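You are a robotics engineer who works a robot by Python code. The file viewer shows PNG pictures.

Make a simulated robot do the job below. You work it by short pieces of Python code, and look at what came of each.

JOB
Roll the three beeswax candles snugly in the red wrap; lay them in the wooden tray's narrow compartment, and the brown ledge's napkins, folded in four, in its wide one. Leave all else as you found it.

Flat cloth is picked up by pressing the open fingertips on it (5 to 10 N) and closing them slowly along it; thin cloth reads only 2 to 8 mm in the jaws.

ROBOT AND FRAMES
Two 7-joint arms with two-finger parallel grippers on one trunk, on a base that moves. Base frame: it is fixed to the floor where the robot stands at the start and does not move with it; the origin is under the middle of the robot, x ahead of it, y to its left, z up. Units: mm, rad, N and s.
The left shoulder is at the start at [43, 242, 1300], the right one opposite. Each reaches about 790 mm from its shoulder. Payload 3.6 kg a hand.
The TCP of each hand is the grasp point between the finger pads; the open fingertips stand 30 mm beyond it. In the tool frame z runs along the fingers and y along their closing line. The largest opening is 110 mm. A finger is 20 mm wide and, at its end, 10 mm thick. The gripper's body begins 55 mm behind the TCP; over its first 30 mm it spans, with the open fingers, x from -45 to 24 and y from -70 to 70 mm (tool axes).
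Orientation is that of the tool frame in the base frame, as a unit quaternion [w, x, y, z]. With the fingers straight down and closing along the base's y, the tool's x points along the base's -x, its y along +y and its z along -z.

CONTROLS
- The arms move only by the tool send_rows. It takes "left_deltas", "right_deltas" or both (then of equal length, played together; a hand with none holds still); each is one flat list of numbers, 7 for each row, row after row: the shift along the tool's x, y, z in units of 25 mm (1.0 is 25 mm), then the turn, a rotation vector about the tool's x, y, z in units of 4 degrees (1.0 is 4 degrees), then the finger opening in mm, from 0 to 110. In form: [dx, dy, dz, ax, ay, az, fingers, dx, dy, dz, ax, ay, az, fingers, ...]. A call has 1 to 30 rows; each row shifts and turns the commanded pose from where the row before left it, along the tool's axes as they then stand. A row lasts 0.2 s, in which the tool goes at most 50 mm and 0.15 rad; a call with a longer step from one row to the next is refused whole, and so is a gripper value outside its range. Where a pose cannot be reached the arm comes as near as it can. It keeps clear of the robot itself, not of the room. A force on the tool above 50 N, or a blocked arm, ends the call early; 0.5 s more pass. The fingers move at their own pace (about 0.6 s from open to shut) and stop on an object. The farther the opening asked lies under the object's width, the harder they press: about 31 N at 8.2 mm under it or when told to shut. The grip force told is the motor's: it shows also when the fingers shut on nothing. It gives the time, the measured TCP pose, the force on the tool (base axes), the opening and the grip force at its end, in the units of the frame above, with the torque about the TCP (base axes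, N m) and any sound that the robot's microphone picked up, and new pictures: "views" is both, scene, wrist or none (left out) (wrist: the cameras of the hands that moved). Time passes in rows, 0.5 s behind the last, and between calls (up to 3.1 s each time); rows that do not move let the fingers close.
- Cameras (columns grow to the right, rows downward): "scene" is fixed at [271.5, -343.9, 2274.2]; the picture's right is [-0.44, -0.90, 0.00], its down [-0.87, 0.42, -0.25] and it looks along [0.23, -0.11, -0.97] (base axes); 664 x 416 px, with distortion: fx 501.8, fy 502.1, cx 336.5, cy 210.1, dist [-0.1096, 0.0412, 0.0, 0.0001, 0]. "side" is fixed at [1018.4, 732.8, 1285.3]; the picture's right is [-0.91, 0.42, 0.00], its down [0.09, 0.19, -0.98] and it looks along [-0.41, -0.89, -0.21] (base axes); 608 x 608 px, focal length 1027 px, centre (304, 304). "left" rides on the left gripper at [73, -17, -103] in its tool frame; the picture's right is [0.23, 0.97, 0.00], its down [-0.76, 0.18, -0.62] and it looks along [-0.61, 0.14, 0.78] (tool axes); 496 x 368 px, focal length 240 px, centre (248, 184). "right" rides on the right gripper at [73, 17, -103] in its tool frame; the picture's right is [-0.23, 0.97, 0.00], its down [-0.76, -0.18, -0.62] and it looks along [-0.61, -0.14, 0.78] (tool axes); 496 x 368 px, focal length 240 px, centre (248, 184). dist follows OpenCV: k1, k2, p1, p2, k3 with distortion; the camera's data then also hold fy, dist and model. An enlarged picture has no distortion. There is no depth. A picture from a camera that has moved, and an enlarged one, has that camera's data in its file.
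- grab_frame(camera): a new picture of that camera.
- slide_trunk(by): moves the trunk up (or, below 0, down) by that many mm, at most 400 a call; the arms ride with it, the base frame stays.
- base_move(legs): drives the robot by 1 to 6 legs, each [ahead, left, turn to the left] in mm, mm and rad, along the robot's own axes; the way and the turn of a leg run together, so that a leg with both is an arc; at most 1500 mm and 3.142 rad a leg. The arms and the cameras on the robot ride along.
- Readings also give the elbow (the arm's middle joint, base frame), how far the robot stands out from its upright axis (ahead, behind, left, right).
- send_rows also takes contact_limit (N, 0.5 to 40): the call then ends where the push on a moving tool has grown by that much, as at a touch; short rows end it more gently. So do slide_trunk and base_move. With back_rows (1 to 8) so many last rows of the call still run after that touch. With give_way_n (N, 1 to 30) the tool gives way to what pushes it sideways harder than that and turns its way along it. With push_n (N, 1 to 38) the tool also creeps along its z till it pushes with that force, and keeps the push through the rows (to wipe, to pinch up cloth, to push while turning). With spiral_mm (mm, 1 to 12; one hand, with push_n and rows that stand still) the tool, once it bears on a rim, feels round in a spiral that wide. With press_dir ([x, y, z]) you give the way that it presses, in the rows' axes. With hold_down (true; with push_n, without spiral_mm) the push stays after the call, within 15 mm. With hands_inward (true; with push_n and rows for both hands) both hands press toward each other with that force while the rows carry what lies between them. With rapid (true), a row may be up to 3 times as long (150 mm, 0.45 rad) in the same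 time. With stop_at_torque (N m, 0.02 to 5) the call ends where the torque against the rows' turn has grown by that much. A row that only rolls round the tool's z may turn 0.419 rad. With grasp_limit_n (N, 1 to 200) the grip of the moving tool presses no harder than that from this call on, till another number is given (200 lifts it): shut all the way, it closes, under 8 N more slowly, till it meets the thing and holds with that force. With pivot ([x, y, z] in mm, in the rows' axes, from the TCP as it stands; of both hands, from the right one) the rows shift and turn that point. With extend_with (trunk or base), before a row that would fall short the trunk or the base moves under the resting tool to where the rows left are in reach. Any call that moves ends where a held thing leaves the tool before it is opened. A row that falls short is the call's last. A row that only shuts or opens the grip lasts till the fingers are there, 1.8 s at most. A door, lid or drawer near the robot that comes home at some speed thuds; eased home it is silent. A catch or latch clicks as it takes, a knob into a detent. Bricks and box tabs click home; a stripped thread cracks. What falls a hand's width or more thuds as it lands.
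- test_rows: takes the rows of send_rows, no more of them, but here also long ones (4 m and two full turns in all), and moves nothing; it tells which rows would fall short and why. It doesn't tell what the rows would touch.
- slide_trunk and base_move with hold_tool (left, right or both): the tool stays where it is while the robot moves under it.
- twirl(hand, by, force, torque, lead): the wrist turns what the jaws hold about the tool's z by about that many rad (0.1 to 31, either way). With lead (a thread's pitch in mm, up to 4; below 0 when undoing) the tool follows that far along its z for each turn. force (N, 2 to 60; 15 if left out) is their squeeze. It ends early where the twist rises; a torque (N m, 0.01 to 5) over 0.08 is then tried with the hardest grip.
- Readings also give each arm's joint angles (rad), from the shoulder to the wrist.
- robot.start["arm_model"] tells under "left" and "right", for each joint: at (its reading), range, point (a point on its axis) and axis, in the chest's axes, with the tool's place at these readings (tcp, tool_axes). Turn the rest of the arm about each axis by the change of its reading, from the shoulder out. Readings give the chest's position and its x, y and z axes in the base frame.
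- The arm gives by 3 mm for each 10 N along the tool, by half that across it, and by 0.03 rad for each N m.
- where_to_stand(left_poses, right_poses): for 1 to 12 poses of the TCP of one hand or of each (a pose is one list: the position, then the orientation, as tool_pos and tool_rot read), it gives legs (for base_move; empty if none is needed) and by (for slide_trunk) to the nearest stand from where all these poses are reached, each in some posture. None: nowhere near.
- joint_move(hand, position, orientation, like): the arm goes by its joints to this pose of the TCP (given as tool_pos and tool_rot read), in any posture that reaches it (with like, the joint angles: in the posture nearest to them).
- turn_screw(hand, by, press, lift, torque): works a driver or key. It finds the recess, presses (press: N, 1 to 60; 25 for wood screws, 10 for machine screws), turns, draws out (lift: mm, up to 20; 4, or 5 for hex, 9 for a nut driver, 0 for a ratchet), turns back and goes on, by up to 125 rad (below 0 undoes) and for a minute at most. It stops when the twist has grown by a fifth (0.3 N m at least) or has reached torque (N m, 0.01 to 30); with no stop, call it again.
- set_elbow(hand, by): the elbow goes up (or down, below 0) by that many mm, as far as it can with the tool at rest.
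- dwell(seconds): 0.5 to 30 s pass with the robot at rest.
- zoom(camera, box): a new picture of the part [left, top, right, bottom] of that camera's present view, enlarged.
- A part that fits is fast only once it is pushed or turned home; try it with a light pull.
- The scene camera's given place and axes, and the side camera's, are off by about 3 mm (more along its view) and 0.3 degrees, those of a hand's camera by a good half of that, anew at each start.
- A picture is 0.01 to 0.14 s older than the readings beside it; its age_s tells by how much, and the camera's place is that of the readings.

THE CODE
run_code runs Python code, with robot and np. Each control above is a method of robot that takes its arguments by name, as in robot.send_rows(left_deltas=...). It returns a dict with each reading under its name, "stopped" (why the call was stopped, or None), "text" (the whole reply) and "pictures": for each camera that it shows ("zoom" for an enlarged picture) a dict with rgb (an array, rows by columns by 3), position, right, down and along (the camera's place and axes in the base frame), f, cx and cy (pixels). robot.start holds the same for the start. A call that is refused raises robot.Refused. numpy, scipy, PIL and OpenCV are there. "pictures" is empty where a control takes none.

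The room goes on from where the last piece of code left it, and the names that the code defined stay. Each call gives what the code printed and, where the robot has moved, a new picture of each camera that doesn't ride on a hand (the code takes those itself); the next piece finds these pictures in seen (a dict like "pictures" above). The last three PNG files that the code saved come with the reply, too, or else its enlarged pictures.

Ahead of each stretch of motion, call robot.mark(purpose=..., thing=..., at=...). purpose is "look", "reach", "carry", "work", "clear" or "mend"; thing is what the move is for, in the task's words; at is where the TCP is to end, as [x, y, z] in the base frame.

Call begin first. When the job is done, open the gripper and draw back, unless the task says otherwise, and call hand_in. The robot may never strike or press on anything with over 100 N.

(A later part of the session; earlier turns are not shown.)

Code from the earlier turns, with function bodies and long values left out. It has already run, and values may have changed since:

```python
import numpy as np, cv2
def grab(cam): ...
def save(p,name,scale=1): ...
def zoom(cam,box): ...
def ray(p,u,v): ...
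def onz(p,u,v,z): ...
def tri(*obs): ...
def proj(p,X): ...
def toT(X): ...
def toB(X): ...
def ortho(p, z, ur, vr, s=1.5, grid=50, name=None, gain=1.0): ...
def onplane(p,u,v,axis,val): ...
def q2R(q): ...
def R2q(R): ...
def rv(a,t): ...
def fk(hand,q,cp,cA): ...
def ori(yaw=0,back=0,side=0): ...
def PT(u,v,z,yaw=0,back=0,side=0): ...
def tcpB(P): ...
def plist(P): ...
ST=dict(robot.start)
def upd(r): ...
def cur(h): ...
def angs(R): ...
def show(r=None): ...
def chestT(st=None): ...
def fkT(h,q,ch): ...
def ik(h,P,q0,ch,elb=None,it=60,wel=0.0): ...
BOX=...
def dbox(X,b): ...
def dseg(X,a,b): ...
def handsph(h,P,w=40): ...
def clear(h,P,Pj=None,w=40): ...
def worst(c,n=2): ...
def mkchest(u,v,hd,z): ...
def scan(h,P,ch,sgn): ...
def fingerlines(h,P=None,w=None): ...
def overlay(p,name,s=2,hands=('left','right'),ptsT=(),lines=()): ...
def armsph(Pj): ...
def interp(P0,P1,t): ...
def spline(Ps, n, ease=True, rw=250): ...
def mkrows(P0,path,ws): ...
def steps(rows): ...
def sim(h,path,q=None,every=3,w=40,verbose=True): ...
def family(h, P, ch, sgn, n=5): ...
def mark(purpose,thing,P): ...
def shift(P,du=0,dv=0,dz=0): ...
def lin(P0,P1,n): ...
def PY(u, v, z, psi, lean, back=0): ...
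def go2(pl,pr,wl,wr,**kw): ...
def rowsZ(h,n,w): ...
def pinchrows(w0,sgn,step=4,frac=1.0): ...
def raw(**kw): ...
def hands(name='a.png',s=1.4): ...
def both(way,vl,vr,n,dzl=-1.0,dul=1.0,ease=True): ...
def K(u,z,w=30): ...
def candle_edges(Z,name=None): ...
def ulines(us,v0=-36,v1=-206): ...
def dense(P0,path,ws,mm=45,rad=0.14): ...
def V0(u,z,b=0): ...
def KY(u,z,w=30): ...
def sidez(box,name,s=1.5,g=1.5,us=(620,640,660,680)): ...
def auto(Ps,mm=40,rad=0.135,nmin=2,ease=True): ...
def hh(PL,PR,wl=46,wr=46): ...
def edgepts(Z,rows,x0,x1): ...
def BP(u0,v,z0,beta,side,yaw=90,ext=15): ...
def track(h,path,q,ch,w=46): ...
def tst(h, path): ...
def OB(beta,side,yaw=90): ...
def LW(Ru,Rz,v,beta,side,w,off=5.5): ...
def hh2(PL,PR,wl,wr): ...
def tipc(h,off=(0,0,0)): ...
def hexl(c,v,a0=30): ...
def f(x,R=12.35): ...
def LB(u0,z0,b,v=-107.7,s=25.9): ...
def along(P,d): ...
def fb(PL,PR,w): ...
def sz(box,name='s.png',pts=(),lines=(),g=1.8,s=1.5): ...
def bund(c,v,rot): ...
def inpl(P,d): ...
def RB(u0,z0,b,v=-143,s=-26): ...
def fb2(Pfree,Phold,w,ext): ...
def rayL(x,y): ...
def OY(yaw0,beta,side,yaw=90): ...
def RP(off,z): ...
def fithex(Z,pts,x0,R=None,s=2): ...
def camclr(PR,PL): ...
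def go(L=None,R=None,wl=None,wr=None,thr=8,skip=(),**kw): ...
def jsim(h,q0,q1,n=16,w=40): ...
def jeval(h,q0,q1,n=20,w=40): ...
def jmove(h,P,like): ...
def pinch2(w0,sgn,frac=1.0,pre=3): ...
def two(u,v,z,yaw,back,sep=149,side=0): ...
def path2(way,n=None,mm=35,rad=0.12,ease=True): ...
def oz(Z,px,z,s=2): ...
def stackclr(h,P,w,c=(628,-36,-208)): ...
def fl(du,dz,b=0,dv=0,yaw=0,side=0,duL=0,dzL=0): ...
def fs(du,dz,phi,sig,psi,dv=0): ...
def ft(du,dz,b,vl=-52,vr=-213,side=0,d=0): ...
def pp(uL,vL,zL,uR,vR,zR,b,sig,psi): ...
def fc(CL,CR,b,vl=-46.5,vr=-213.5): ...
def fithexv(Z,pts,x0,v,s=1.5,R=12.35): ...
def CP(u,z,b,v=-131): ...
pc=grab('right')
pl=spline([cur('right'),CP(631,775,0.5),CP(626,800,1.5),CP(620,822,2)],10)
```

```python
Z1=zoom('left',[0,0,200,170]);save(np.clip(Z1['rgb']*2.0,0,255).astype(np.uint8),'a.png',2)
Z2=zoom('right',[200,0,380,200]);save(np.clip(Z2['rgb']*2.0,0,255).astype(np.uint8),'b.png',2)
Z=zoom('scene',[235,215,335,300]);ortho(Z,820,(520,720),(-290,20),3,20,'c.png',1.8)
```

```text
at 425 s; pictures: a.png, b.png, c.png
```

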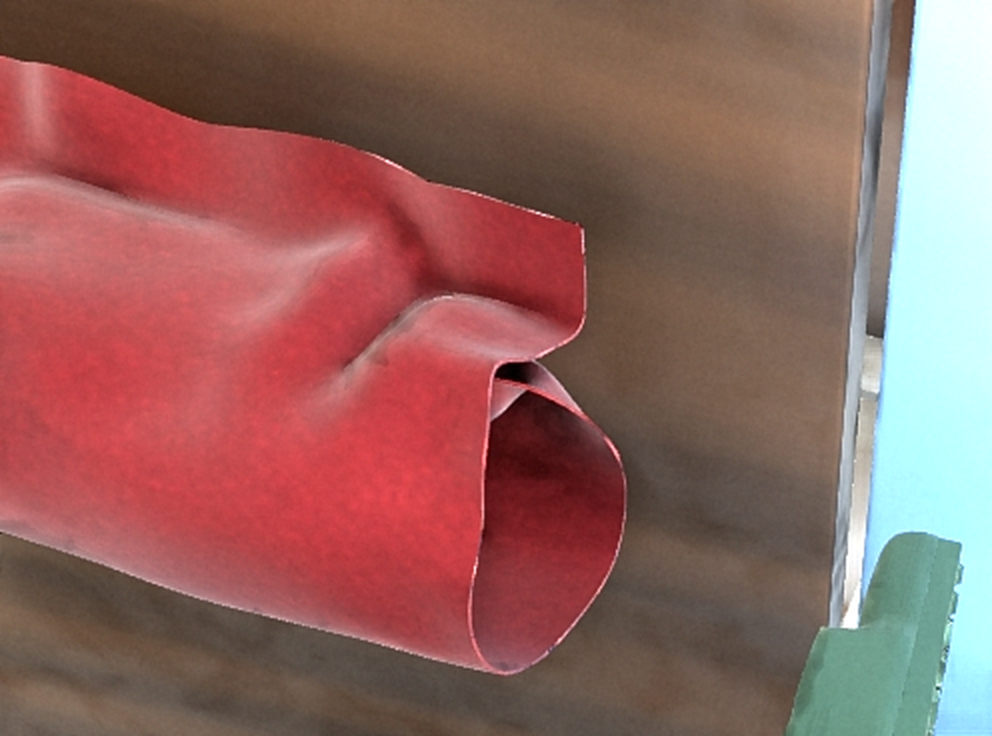

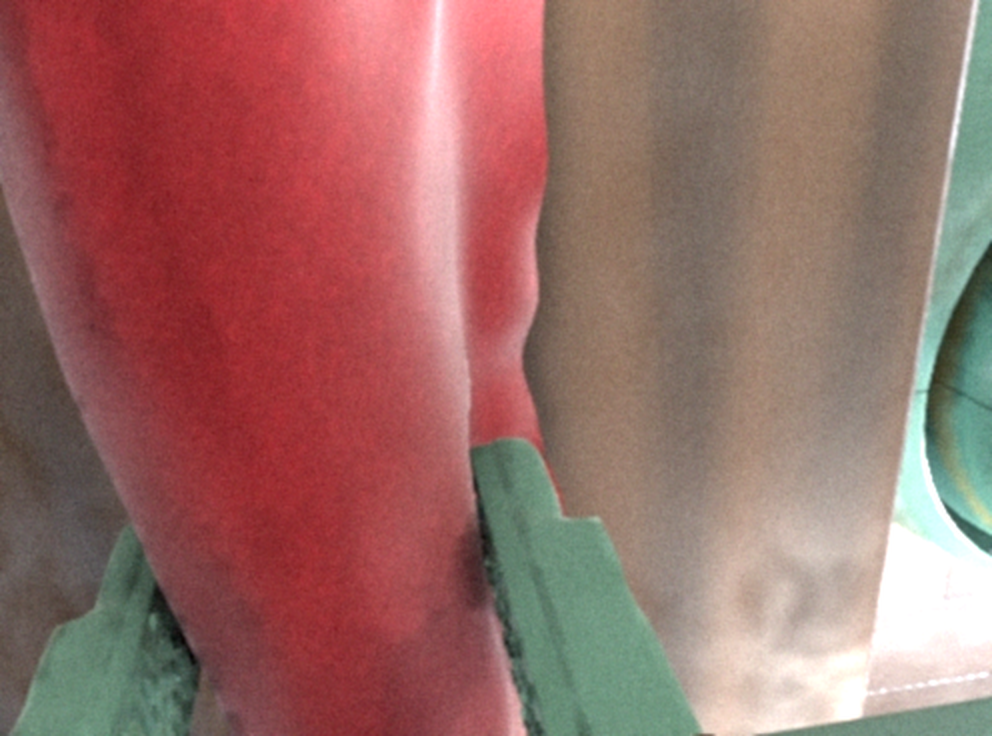

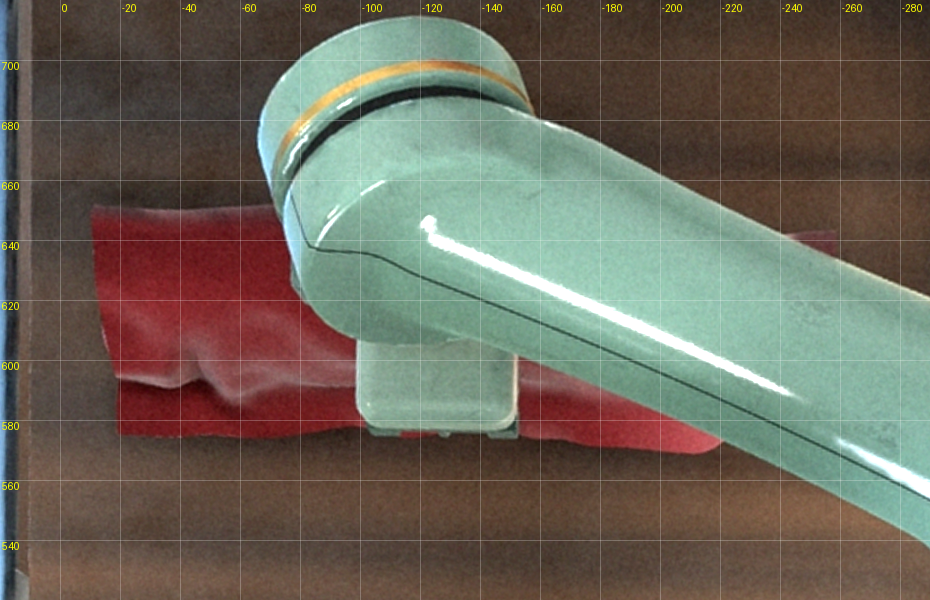

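```python
Z=zoom('scene',[330,185,455,275]);ortho(Z,797,(560,790),(-630,-280),2.8,20,'a.png',1.5)
Zs=sz([200,370,330,500],'c.png',g=1.6,s=1.5,lines=[(np.array(a),np.array(b_)) for a,b_ in[((583,-300,797),(870,-300,797)),((583,-300,755),(870,-300,755)),((583,-300,797),(583,-610,797)),((583,-610,797),(870,-610,797)),((591.5,-602,760),(677,-602,760)),((677,-300,797),(677,-610,797))]])
```

```text
at 425 s; pictures: a.png, c.png
```

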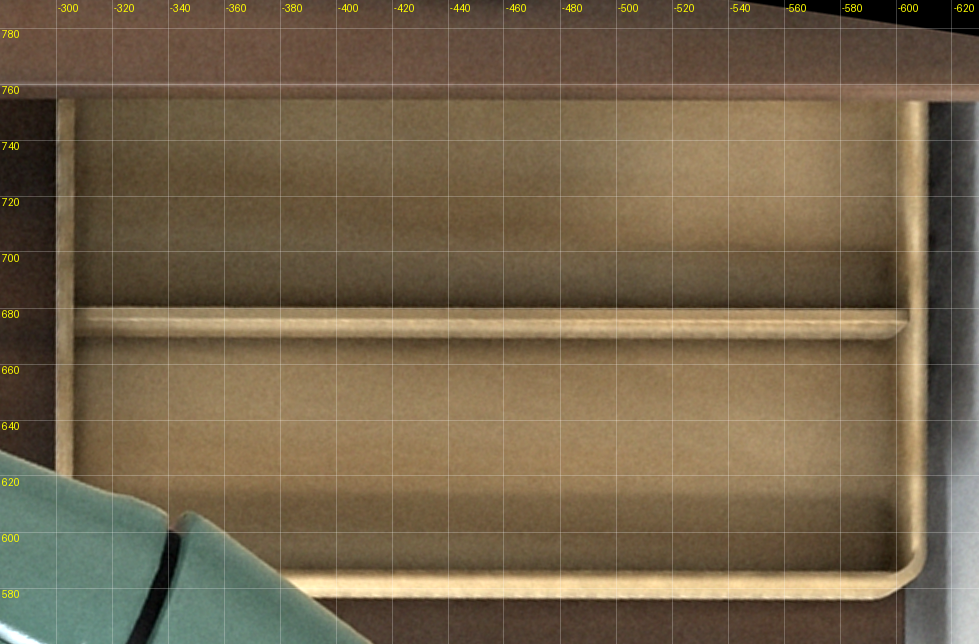

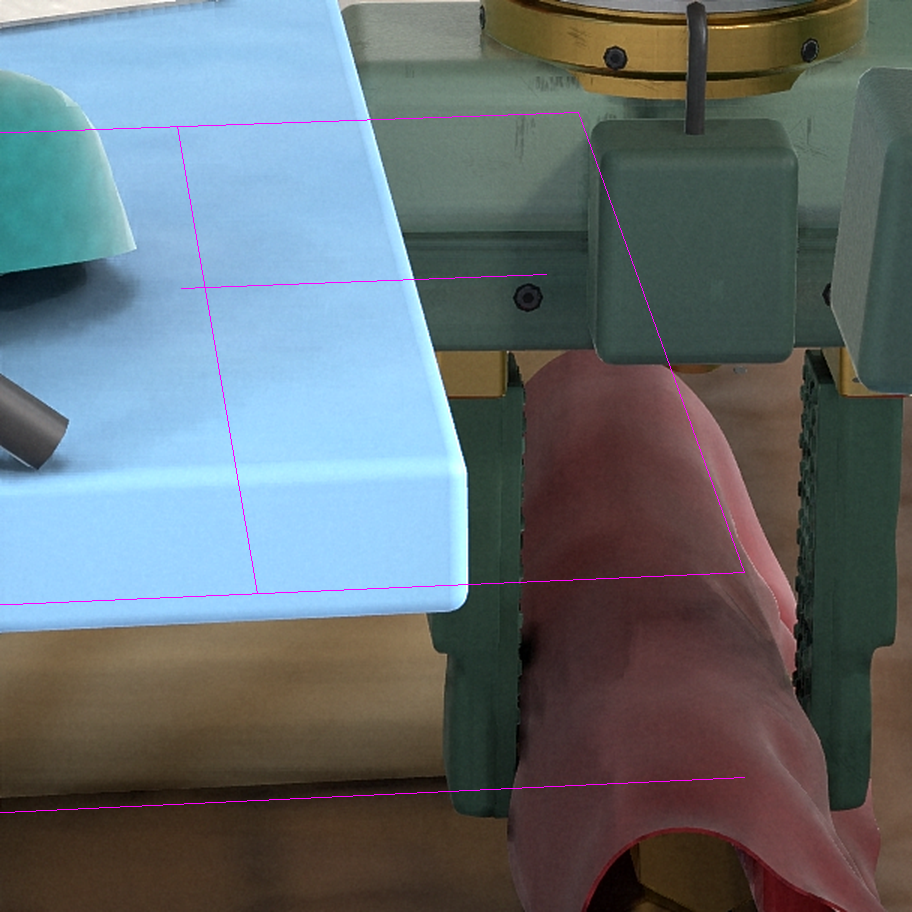

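```python
BOX['tray']=([580,-611,755],[870,-300,797])
pl=spline([cur('right'),CP(622,840,3,-170),CP(640,848,9,-330),CP(668,848,17,-451)],20)
print(steps(mkrows(cur('right'),pl,0)));q=sim('right',pl,every=5,w=48)
p2=spline([pl[-1],CP(731,828,33,-451),CP(665,800,33,-451),CP(632,770,1,-451)],16);q=sim('right',p2,q=q,every=3,w=48)
print(robot.test_rows(right_deltas=mkrows(cur('right'),pl[1::2]+p2,0))['text'])
```

```text
(np.float64(21.4), np.float64(0.023))
0 [ 620. -139.  827.] e0 elb [ 478. -393. 1016.] [0.87, 0.68, -1.1, 2.06, 1.67, -2.14, 0.33] [('ledge', (25, 'h0')), ('rod', (67, 'h0'))]
5 [ 625. -209.  844.] e0 elb [ 441. -444. 1041.] [0.8, 0.89, -0.98, 2.13, 1.65, -2.04, 0.15] [('ledge', (32, 'h0')), ('rod', (97, 'h0'))]
10 [ 637. -311.  848.] e0 elb [ 383. -495. 1085.] [0.64, 1.17, -0.79, 2.1, 1.58, -1.73, -0.25] [('ledge', (35, 'h0')), ('frame', (73, 'a9'))]
15 [ 655. -404.  848.] e0 elb [ 346. -518. 1131.] [0.5, 1.37, -0.69, 1.95, 1.52, -1.36, -0.63] [('ledge', (37, 'h0')), ('frame', (50, 'a9'))]
19 [ 668. -451.  848.] e0 elb [ 337. -522. 1146.] [0.46, 1.42, -0.66, 1.83, 1.54, -1.18, -0.83] [('ledge', (34, 'h1')), ('frame', (46, 'a9'))]
right min [('ledge', (25, 'h0', 0)), ('frame', (46, 'a9', 18)), ('wallR', (58, 'a9', 18)), ('rod', (67, 'h0', 0))]
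0 [ 685. -451.  846.] e0 elb [ 343. -519. 1134.] [0.47, 1.38, -0.66, 1.79, 1.5, -1.17, -0.85] [('ledge', (25, 'h1')), ('frame', (49, 'a9'))]
3 [ 728. -451.  833.] e0 elb [ 349. -511. 1108.] [0.44, 1.29, -0.64, 1.72, 1.29, -0.96, -0.89] [('ledge', (19, 'h0')), ('frame', (57, 'a9'))]
6 [ 686. -451.  808.] e0 elb [ 324. -522. 1135.] [0.21, 1.41, -0.63, 1.83, 1.03, -0.68, -0.73] [('frame', (48, 'a9')), ('tray', (50, 'h23'))]
9 [ 649. -451.  788.] e0 elb [ 324. -522. 1138.] [0.23, 1.42, -0.67, 1.83, 1.23, -0.82, -0.8] [('tray', (46, 'h28')), ('frame', (47, 'a9'))]
12 [ 635. -451.  775.] e0 elb [ 340. -513. 1109.] [0.37, 1.31, -0.69, 1.72, 1.5, -1.21, -0.87] [('tray', (46, 'h28')), ('ledge', (48, 'h0'))]
15 [ 632. -451.  770.] e0 elb [ 360. -502. 1087.] [0.49, 1.21, -0.72, 1.61, 1.63, -1.48, -0.85] [('ledge', (22, 'h0')), ('tray', (46, 'h28'))]
right min [('ledge', (16, 'h0', 2)), ('tray', (43, 'h23', 7)), ('frame', (46, 'a9', 7)), ('wallR', (55, 'a9', 7))]
every row is in reach
at 425 s; pictures: scene, side
```

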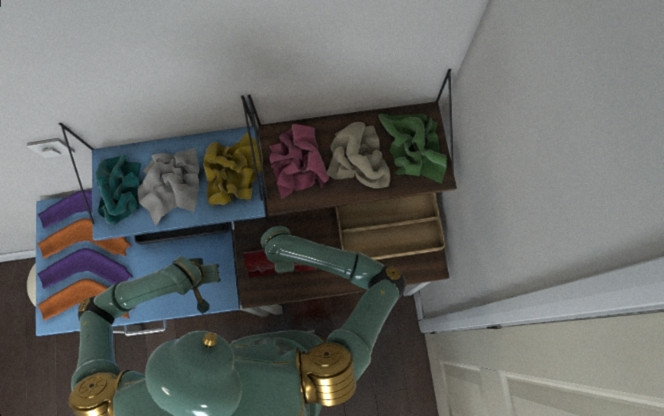

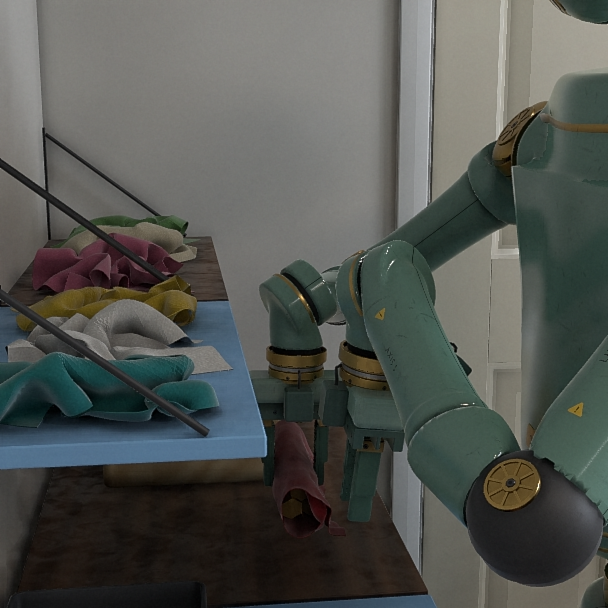

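```python
pl=spline([cur('right'),CP(622,840,3,-170),CP(630,848,6,-330),CP(642,848,10,-451)],20)
r=go(R=pl,wr=0)
VA=grab('right');save(np.clip(VA['rgb']*1.5,0,255).astype(np.uint8),'a.png',2)
ortho(VA,803,(550,760),(-560,-280),3.3,10,'b.png',1.5)
Zs=sz([200,350,350,500],'c.png',g=1.8,s=1.5)
```

```text
stopped: None t 429.2
l tip [581.7  92.4 878.1] yaw/back/side [0.  6.2 3.1] w 32.0 gf 0.1 F [ 0.1 -0.2  0. ] elb [504. 368. 989.] q [0.88, 0.41, -1.11, 2.2, 1.85, -2.53, 2.43]
r tip [ 642.8 -451.5  847.5] yaw/back/side [90.  10.2 -0.1] w 47.0 gf 14.9 F [ 0.1  0.1 -1.8] elb [ 337. -524. 1152.] q [0.48, 1.44, -0.69, 1.84, 1.66, -1.32, -0.81]
["right joints allow a turn about the tool's z of: [3.665, -2.094]"]
right err [ 0.8 -0.5 -0.5] [('ledge', (36, 'h0')), ('frame', (45, 'a9')), ('wallR', (57, 'a9'))]
at 429 s; pictures: scene, side, a.png, b.png, c.png
```

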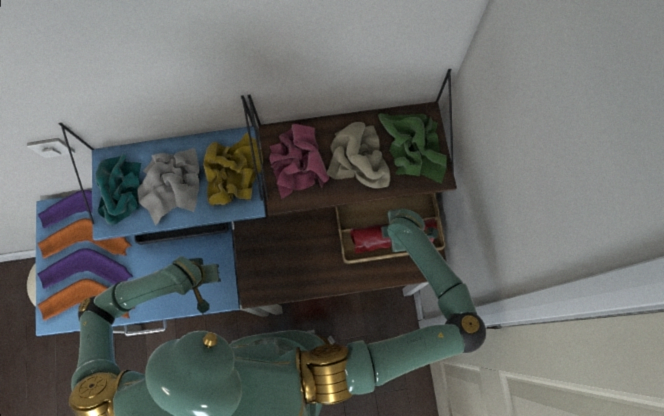

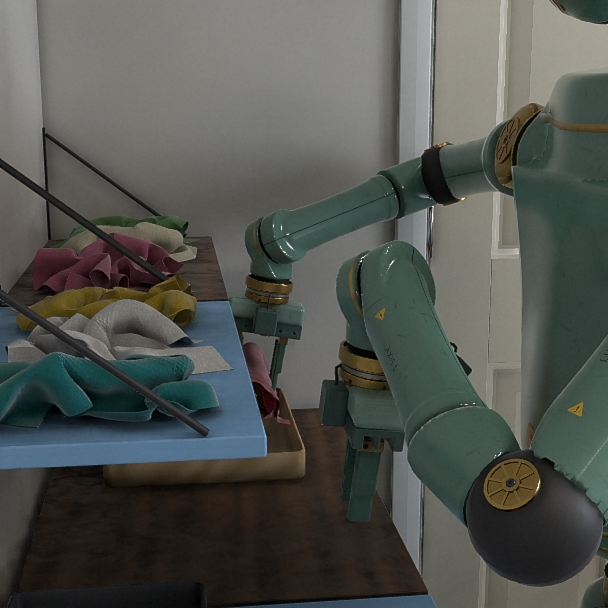

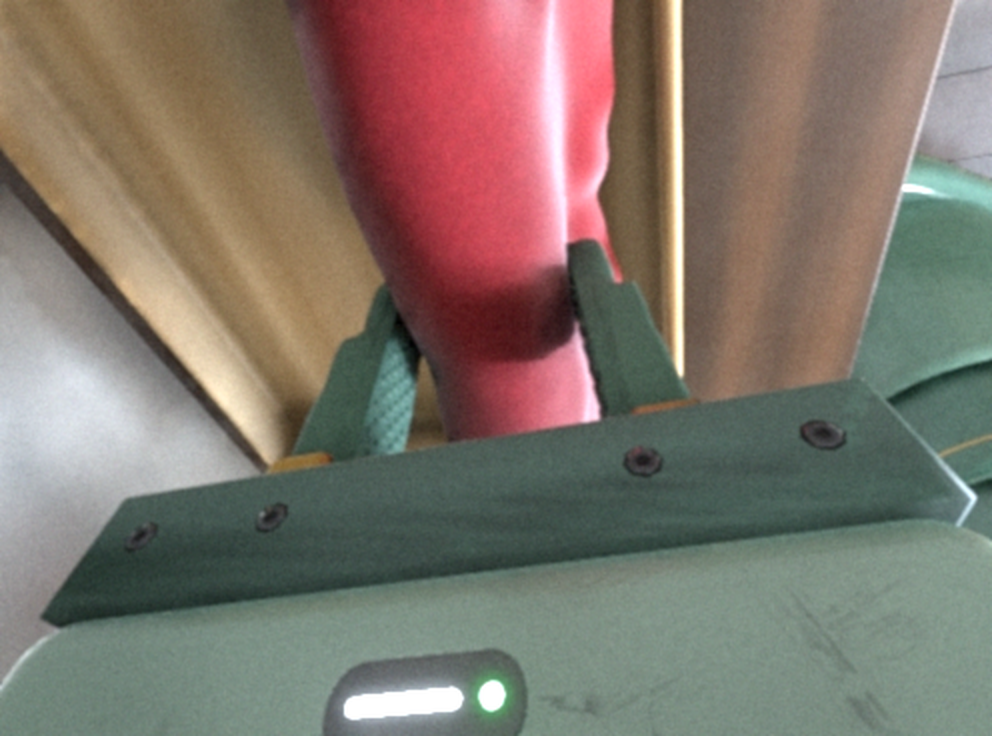

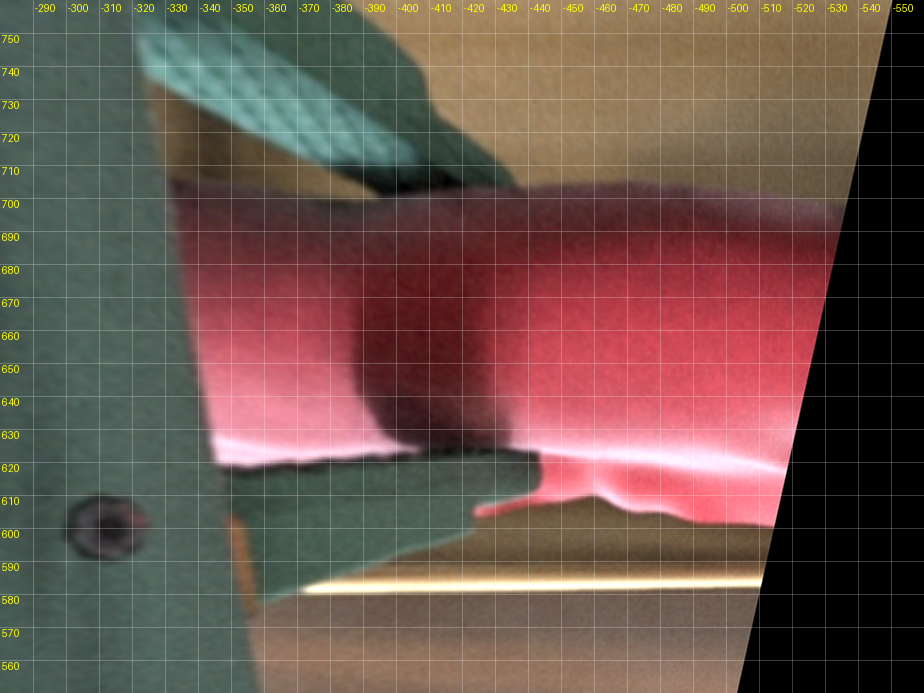

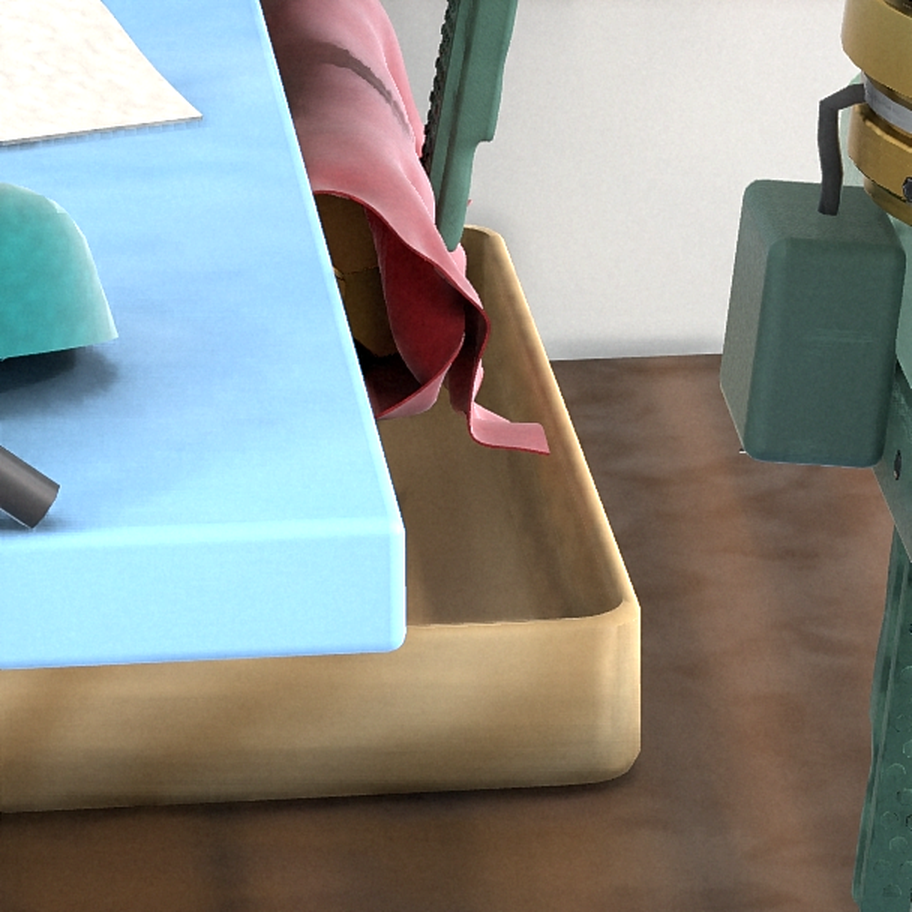

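```python
V=-451
pl=spline([cur('right'),CP(680,846,22,V),CP(716,836,32,V),CP(728,822,34,V)],10)
r=go(R=pl,wr=0,skip=('tray',))
VB=grab('right');save(np.clip(VB['rgb']*1.5,0,255).astype(np.uint8),'a.png',2)
ortho(VB,803,(550,760),(-560,-280),3.3,10,'b.png',1.5)
Z=zoom('scene',[330,185,455,275]);ortho(Z,803,(560,790),(-630,-280),2.8,20,'c.png',1.5)
```

```text
stopped: None t 432.5
l tip [581.6  92.5 878.1] yaw/back/side [0.  6.2 3.1] w 32.0 gf 0.1 F [-0.  -0.2 -0.1] elb [504. 368. 989.] q [0.88, 0.41, -1.11, 2.2, 1.85, -2.53, 2.43]
r tip [ 728.  -450.7  822.7] yaw/back/side [90.3 34.2 -0.1] w 47.0 gf 15.2 F [ 0.2  0.5 -1.8] elb [ 342. -514. 1111.] q [0.39, 1.31, -0.67, 1.73, 1.15, -0.79, -0.85]
["right joints allow a turn about the tool's z of: [6.283, -2.269]"]
right err [0.  0.3 0.7] [('ledge', (38, 'h0')), ('frame', (54, 'a9')), ('tray', (62, 'h23'))]
at 433 s; pictures: scene, side, a.png, b.png, c.png
```

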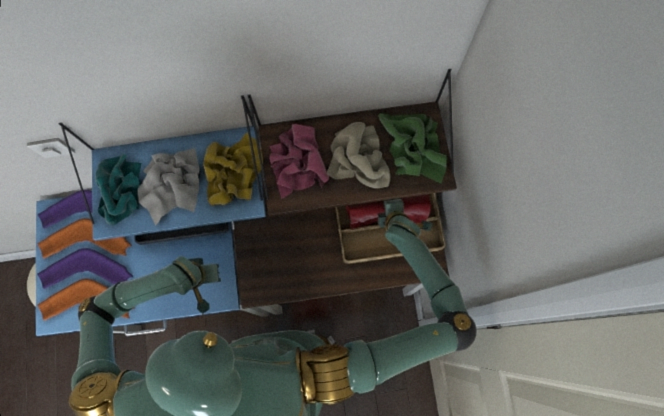

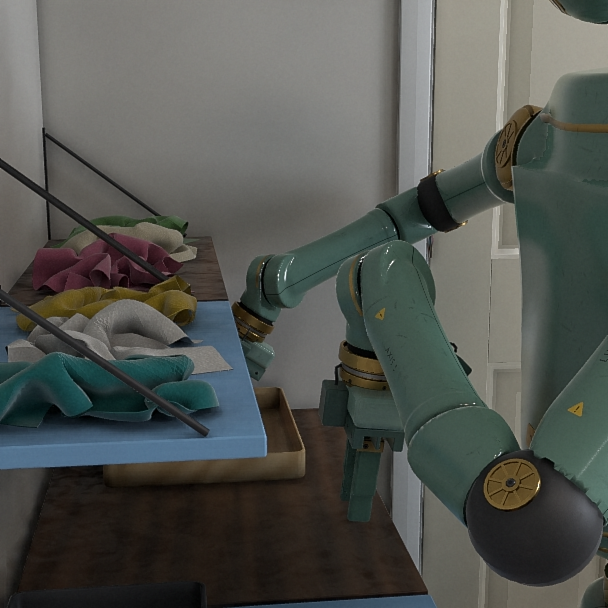

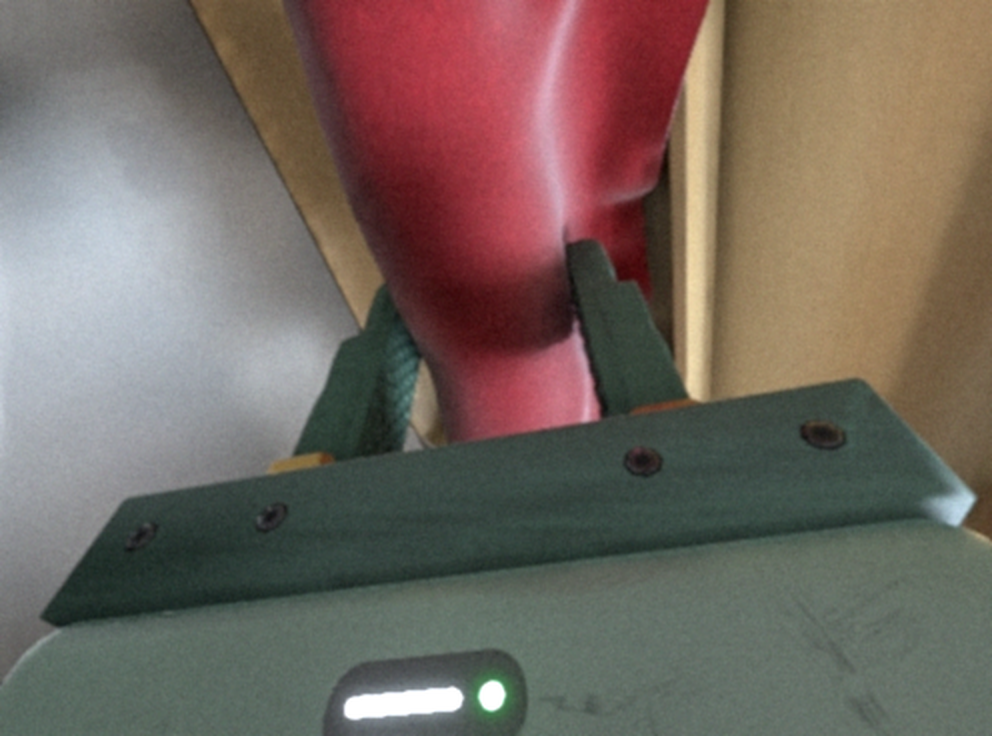

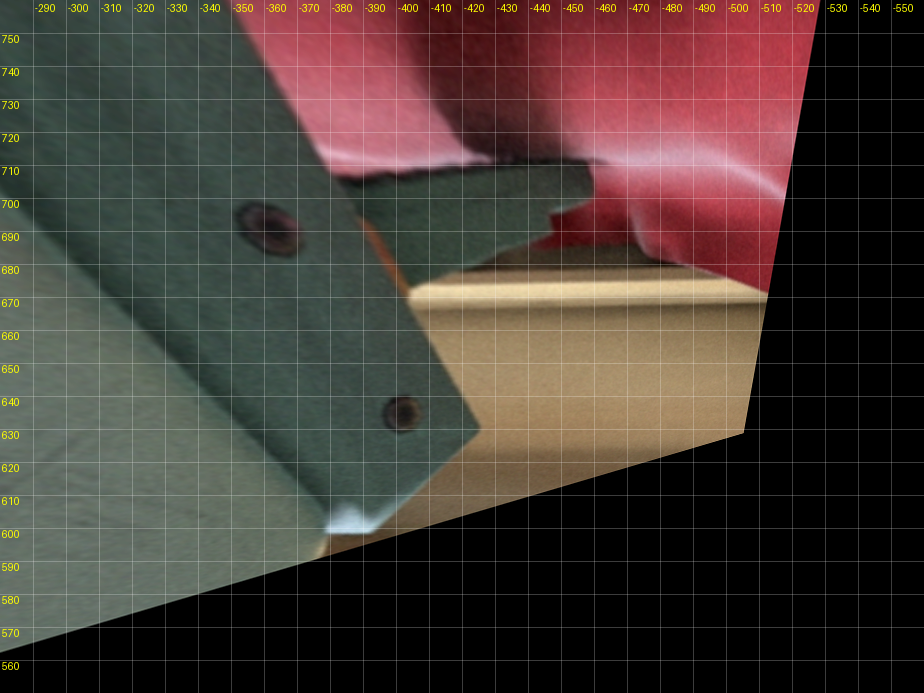

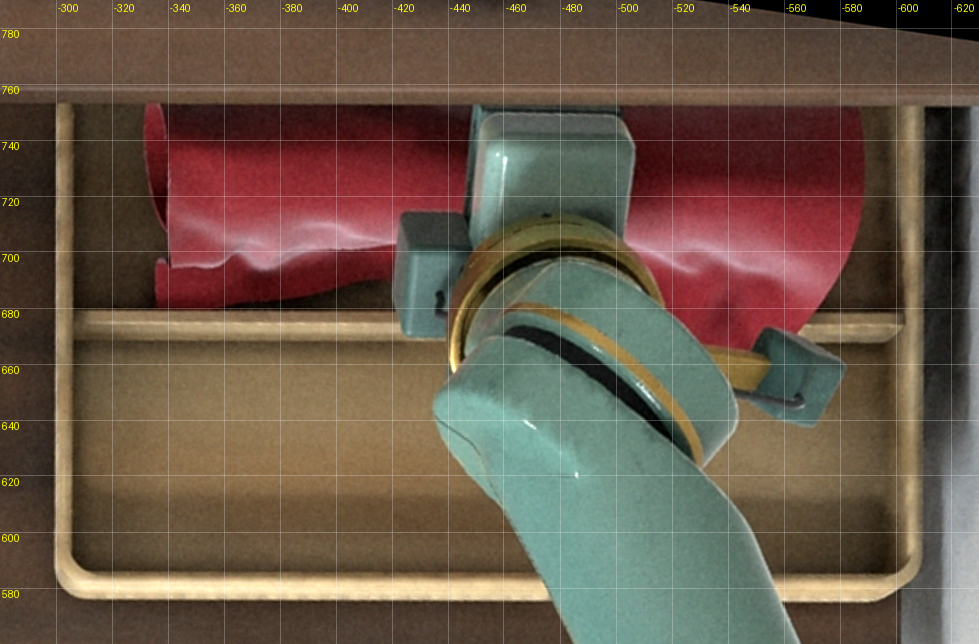

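```python
pl=spline([cur('right'),CP(745,820,35,V),CP(759,814,35,V)],5)
r=go(R=pl,wr=0,skip=('tray',))
VC=grab('right');save(np.clip(VC['rgb']*1.5,0,255).astype(np.uint8),'a.png',2)
ortho(VC,803,(600,760),(-560,-360),4.5,10,'b.png',1.5)
Z=zoom('scene',[330,185,455,275]);ortho(Z,803,(560,790),(-630,-280),2.8,20,'c.png',1.5)
```

```text
stopped: None t 433.9
l tip [581.7  92.5 878.1] yaw/back/side [0.  6.2 3.1] w 32.0 gf 0.0 F [ 0.1 -0.3 -0.2] elb [504. 368. 989.] q [0.88, 0.41, -1.11, 2.2, 1.85, -2.53, 2.43]
r tip [ 759.1 -449.9  814.7] yaw/back/side [89.6 35.1  0.3] w 47.0 gf 14.7 F [ 0.2  0.5 -1.7] elb [ 361. -500. 1083.] q [0.48, 1.2, -0.68, 1.61, 1.16, -0.84, -0.92]
["right joints allow a turn about the tool's z of: [6.283, -2.094]"]
right err [0.1 1.1 0.7] [('ledge', (16, 'h0')), ('tray', (53, 'h23')), ('frame', (68, 'a9'))]
at 435 s; pictures: scene, side, a.png, b.png, c.png
```

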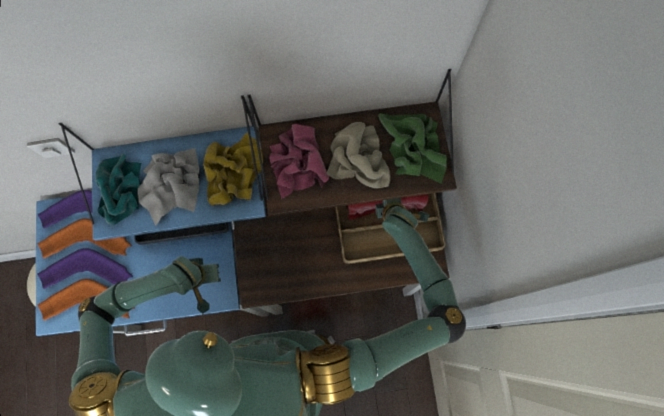

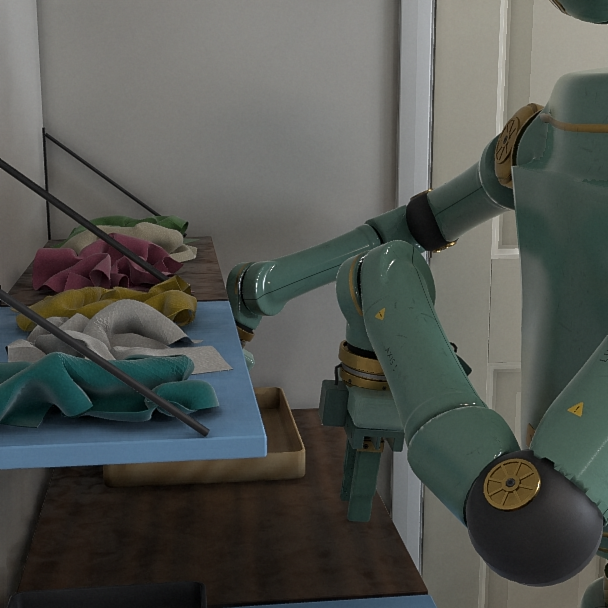

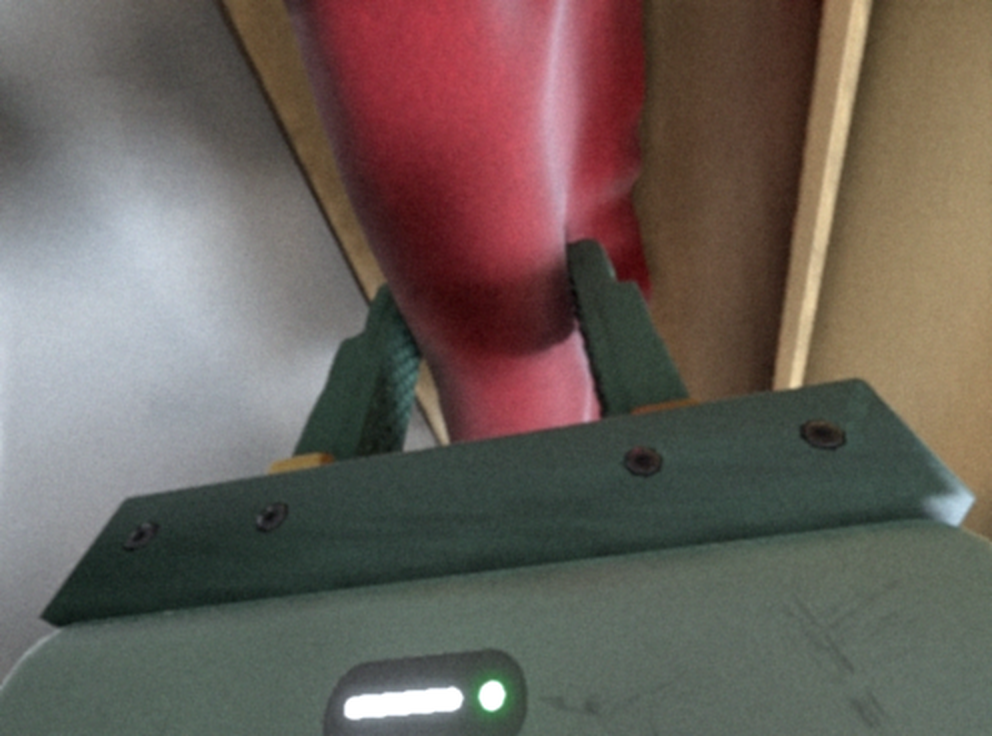

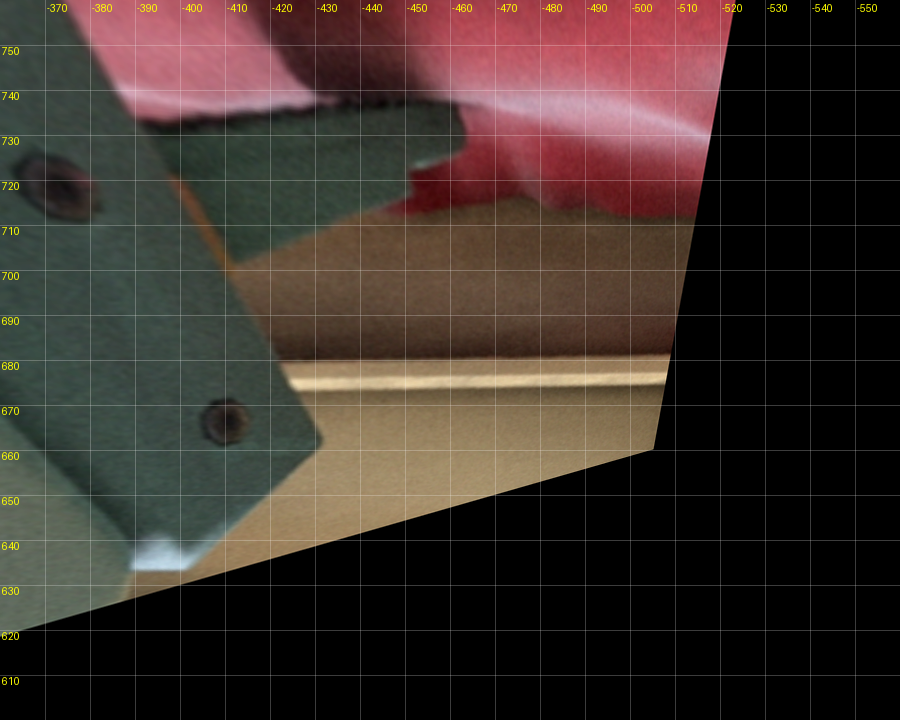

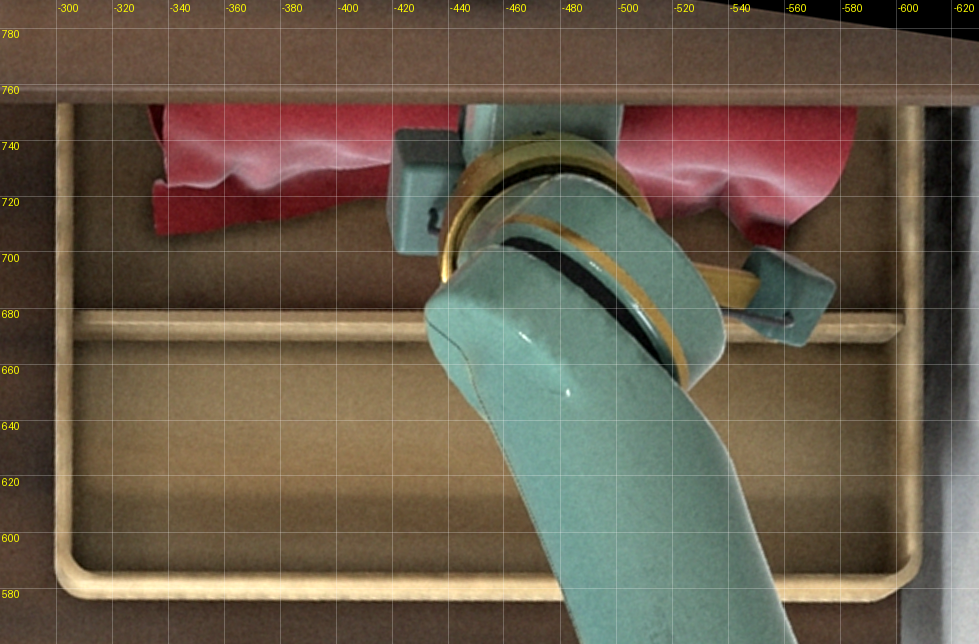

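```python
def sect(P):
    # clearances of fingers and roll, in the cross-section, to divider top, front rim and floor
    u,z=P[0][0],P[0][2];b=np.arctan2(P[1][0,2],-P[1][2,2]);ea=np.array([np.cos(b),np.sin(b)]);eh=np.array([-np.sin(b),np.cos(b)])
    poly=np.array([(-38.2,75),(-38.2,27),(-34.2,27),(-34.2,0),(-23.5,0),(-12,-5),(12,-5),(23.5,0),(34.2,0),(34.2,27),(38.2,27),(38.2,75)])
    W=np.array([u,z])+poly[:,:1]*ea+poly[:,1:]*eh;cnt=W.astype(np.float32).reshape(-1,1,2)
    d=lambda p:-cv2.pointPolygonTest(cnt,p,True)
    return round(min(d((x,zz)) for x in(676.5,681.) for zz in(798.,790.,780.)),1),round(min(d((586.5,zz)) for zz in(803.,790.,780.)),1),round(W[:,1].min()-767,1)
pl=spline([cur('right'),CP(742,807,35,V),CP(723,806.5,35,V),CP(711,822.5,35,V),CP(697,822.5,35,V)],12)
print([sect(P) for P in pl])
r=go(R=pl,wr=0,skip=('tray',))
VC=grab('right');save(np.clip(VC['rgb']*1.5,0,255).astype(np.uint8),'a.png',2)
Z=zoom('scene',[330,185,455,275]);ortho(Z,803,(560,790),(-630,-280),2.8,20,'c.png',1.5)
```

```text
[(31.5, 106.9, np.float64(25.9)), (26.5, 102.0, np.float64(23.4)), (20.8, 96.2, np.float64(21.1)), (15.1, 90.2, np.float64(20.3)), (9.8, 83.3, np.float64(20.0)), (6.3, 76.9, np.float64(19.9)), (3.9, 74.4, np.float64(23.1)), (5.5, 76.0, np.float64(31.5)), (5.3, 75.1, np.float64(35.9)), (5.1, 70.9, np.float64(35.9)), (6.0, 66.9, np.float64(35.9)), (8.3, 63.5, np.float64(35.9))]
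stopped: None t 437.4
l tip [581.6  92.5 878.1] yaw/back/side [0.  6.2 3.1] w 32.0 gf 0.0 F [ 0.1 -0.2  0. ] elb [504. 368. 989.] q [0.88, 0.41, -1.11, 2.2, 1.85, -2.53, 2.43]
r tip [ 696.6 -451.   821.9] yaw/back/side [90.3 35.  -0.2] w 47.0 gf 15.0 F [-0.   0.4 -1.6] elb [ 325. -523. 1141.] q [0.26, 1.43, -0.66, 1.83, 1.02, -0.66, -0.72]
["right joints allow a turn about the tool's z of: [6.283, -2.269]"]
right err [-0.4 -0.  -0.6] [('frame', (46, 'a9')), ('wallR', (57, 'a9')), ('tray', (60, 'h23'))]
at 437 s; pictures: scene, side, a.png, c.png
```

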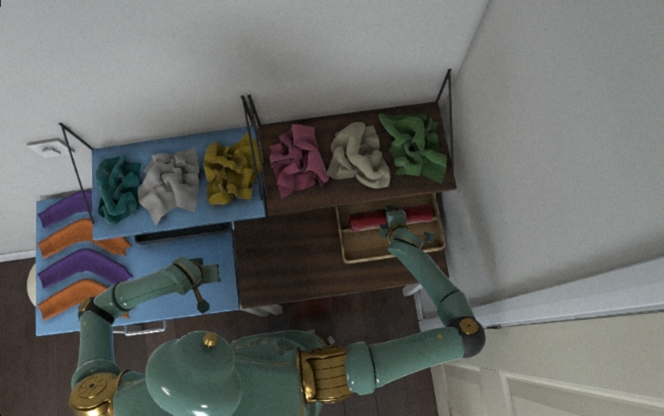

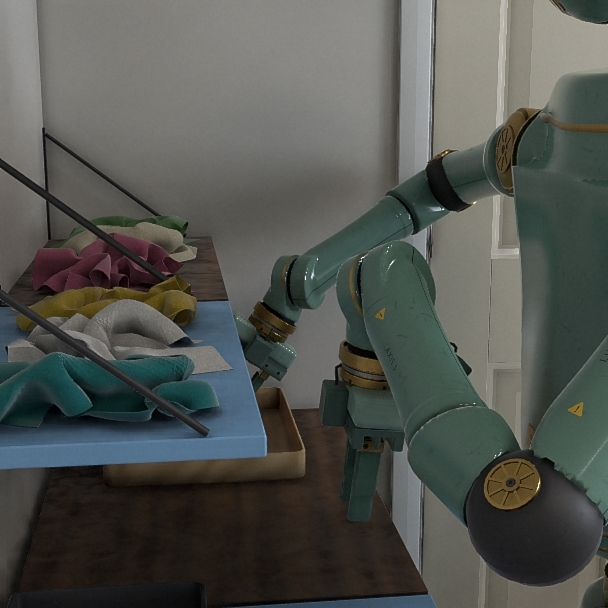

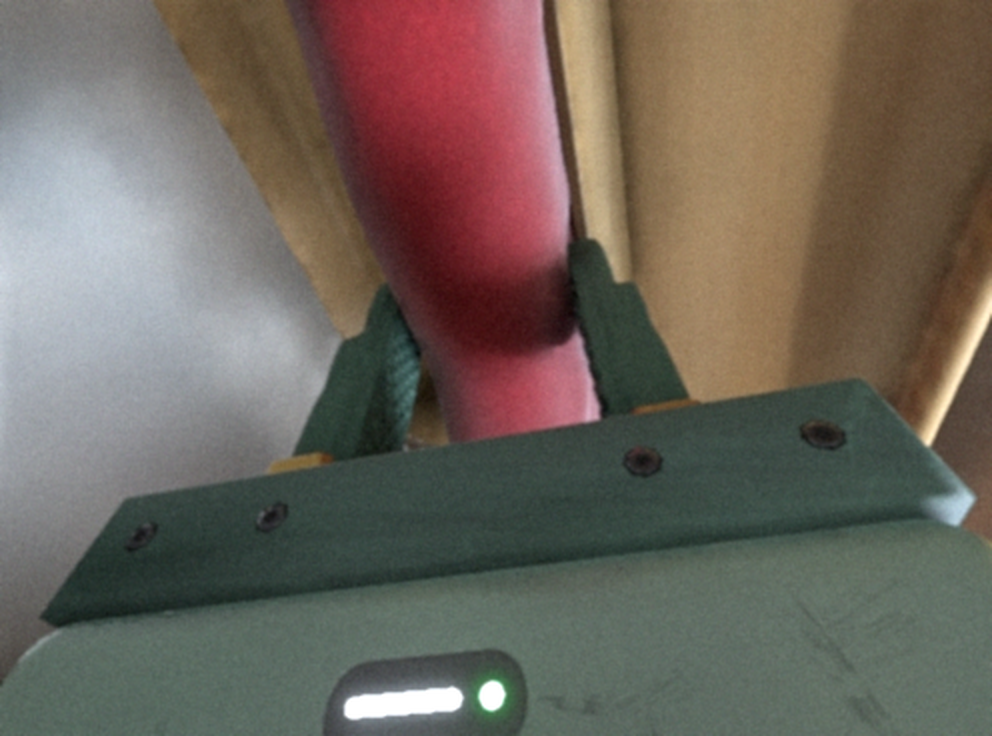

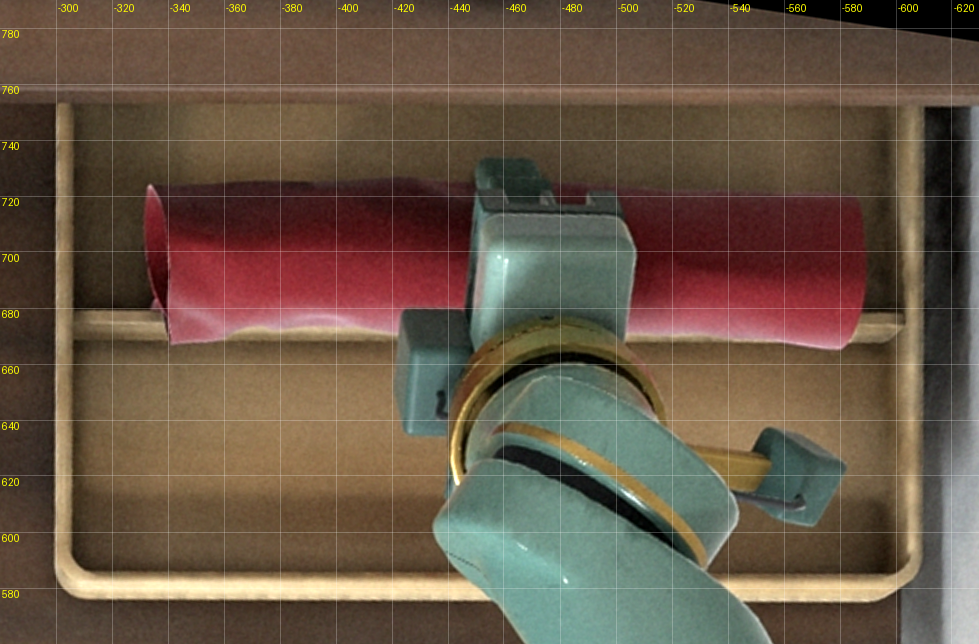

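```python
pl=spline([cur('right'),CP(688.5,817,35,V),CP(671.3,804.8,35,V),CP(661.5,798,34,V),CP(652.5,791.5,26,V),CP(639,787,15.5,V),CP(634.8,779,8,V),CP(633,777,2,V)],17)
print([tuple(float(x) for x in sect(P)) for P in pl]);print(steps(mkrows(cur('right'),pl,0)))
if min(min(sect(P)) for P in pl)>2.5:
    r=go(R=pl,wr=0,skip=('tray',))
    VC=grab('right');save(np.clip(VC['rgb']*1.5,0,255).astype(np.uint8),'a.png',2)
    Z=zoom('scene',[330,185,455,275]);ortho(Z,790,(560,790),(-630,-280),2.8,20,'b.png',1.5)
    Zs=sz([220,370,340,490],'c.png',g=1.8,s=1.5)
```

```text
[(8.0, 56.7, 32.2), (5.2, 49.1, 28.0), (3.7, 40.0, 22.7), (3.5, 29.5, 16.6), (3.6, 20.4, 11.4), (4.4, 18.0, 10.0), (4.5, 16.9, 9.6), (4.1, 15.0, 9.6), (3.2, 12.3, 10.1), (2.5, 9.7, 10.7), (5.2, 8.0, 10.8), (6.3, 6.9, 9.1), (7.9, 6.3, 6.4), (8.6, 6.4, 5.2), (8.7, 6.6, 4.6), (9.1, 7.0, 4.5), (9.4, 7.4, 4.6)]
(np.float64(10.5), np.float64(0.055))
at 437 s; pictures: none, as the robot has not moved
```

```python
pl=spline([cur('right'),CP(688.5,817.3,35,V),CP(671.3,805.2,35,V),CP(661.5,798.3,34,V),CP(652,792.5,26,V),CP(638.6,788.5,16,V),CP(634.5,780,8,V),CP(633,777.5,2,V)],17)
print([tuple(float(x) for x in sect(P)) for P in pl])
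if min(min(sect(P)) for P in pl)>3:
    r=go(R=pl,wr=0,skip=('tray',))
    VC=grab('right');save(np.clip(VC['rgb']*1.5,0,255).astype(np.uint8),'a.png',2)
    Z=zoom('scene',[330,185,455,275]);ortho(Z,790,(560,790),(-630,-280),2.8,20,'b.png',1.5)
    Zs=sz([220,370,340,490],'c.png',g=1.8,s=1.5)
```

```text
[(8.2, 56.7, 32.3), (5.5, 49.1, 28.3), (4.0, 40.0, 23.0), (3.8, 29.5, 16.9), (3.9, 20.6, 11.8), (5.0, 18.2, 10.7), (5.4, 16.9, 10.5), (5.3, 14.8, 10.6), (4.6, 11.9, 11.3), (4.0, 9.1, 11.9), (5.6, 7.6, 11.9), (7.0, 6.5, 10.2), (8.1, 6.1, 7.4), (9.0, 6.2, 6.1), (8.9, 6.6, 5.4), (9.1, 7.0, 5.1), (9.4, 7.4, 5.1)]
stopped: None t 441.3
l tip [581.6  92.5 878.1] yaw/back/side [0.  6.2 3.1] w 32.0 gf 0.0 F [-0.  -0.2  0. ] elb [504. 368. 989.] q [0.88, 0.41, -1.11, 2.2, 1.85, -2.53, 2.43]
r tip [ 633.  -451.6  778.5] yaw/back/side [89.8  2.1 -0.2] w 47.0 gf 14.9 F [ 0.2  0.5 -1.3] elb [ 358. -506. 1097.] q [0.5, 1.25, -0.74, 1.64, 1.63, -1.45, -0.85]
["right joints allow a turn about the tool's z of: [3.84, -2.094]"]
right err [-0.  -0.6  1. ] [('ledge', (21, 'h0')), ('tray', (54, 'h28')), ('frame', (62, 'a9'))]
at 442 s; pictures: scene, side, a.png, b.png, c.png
```

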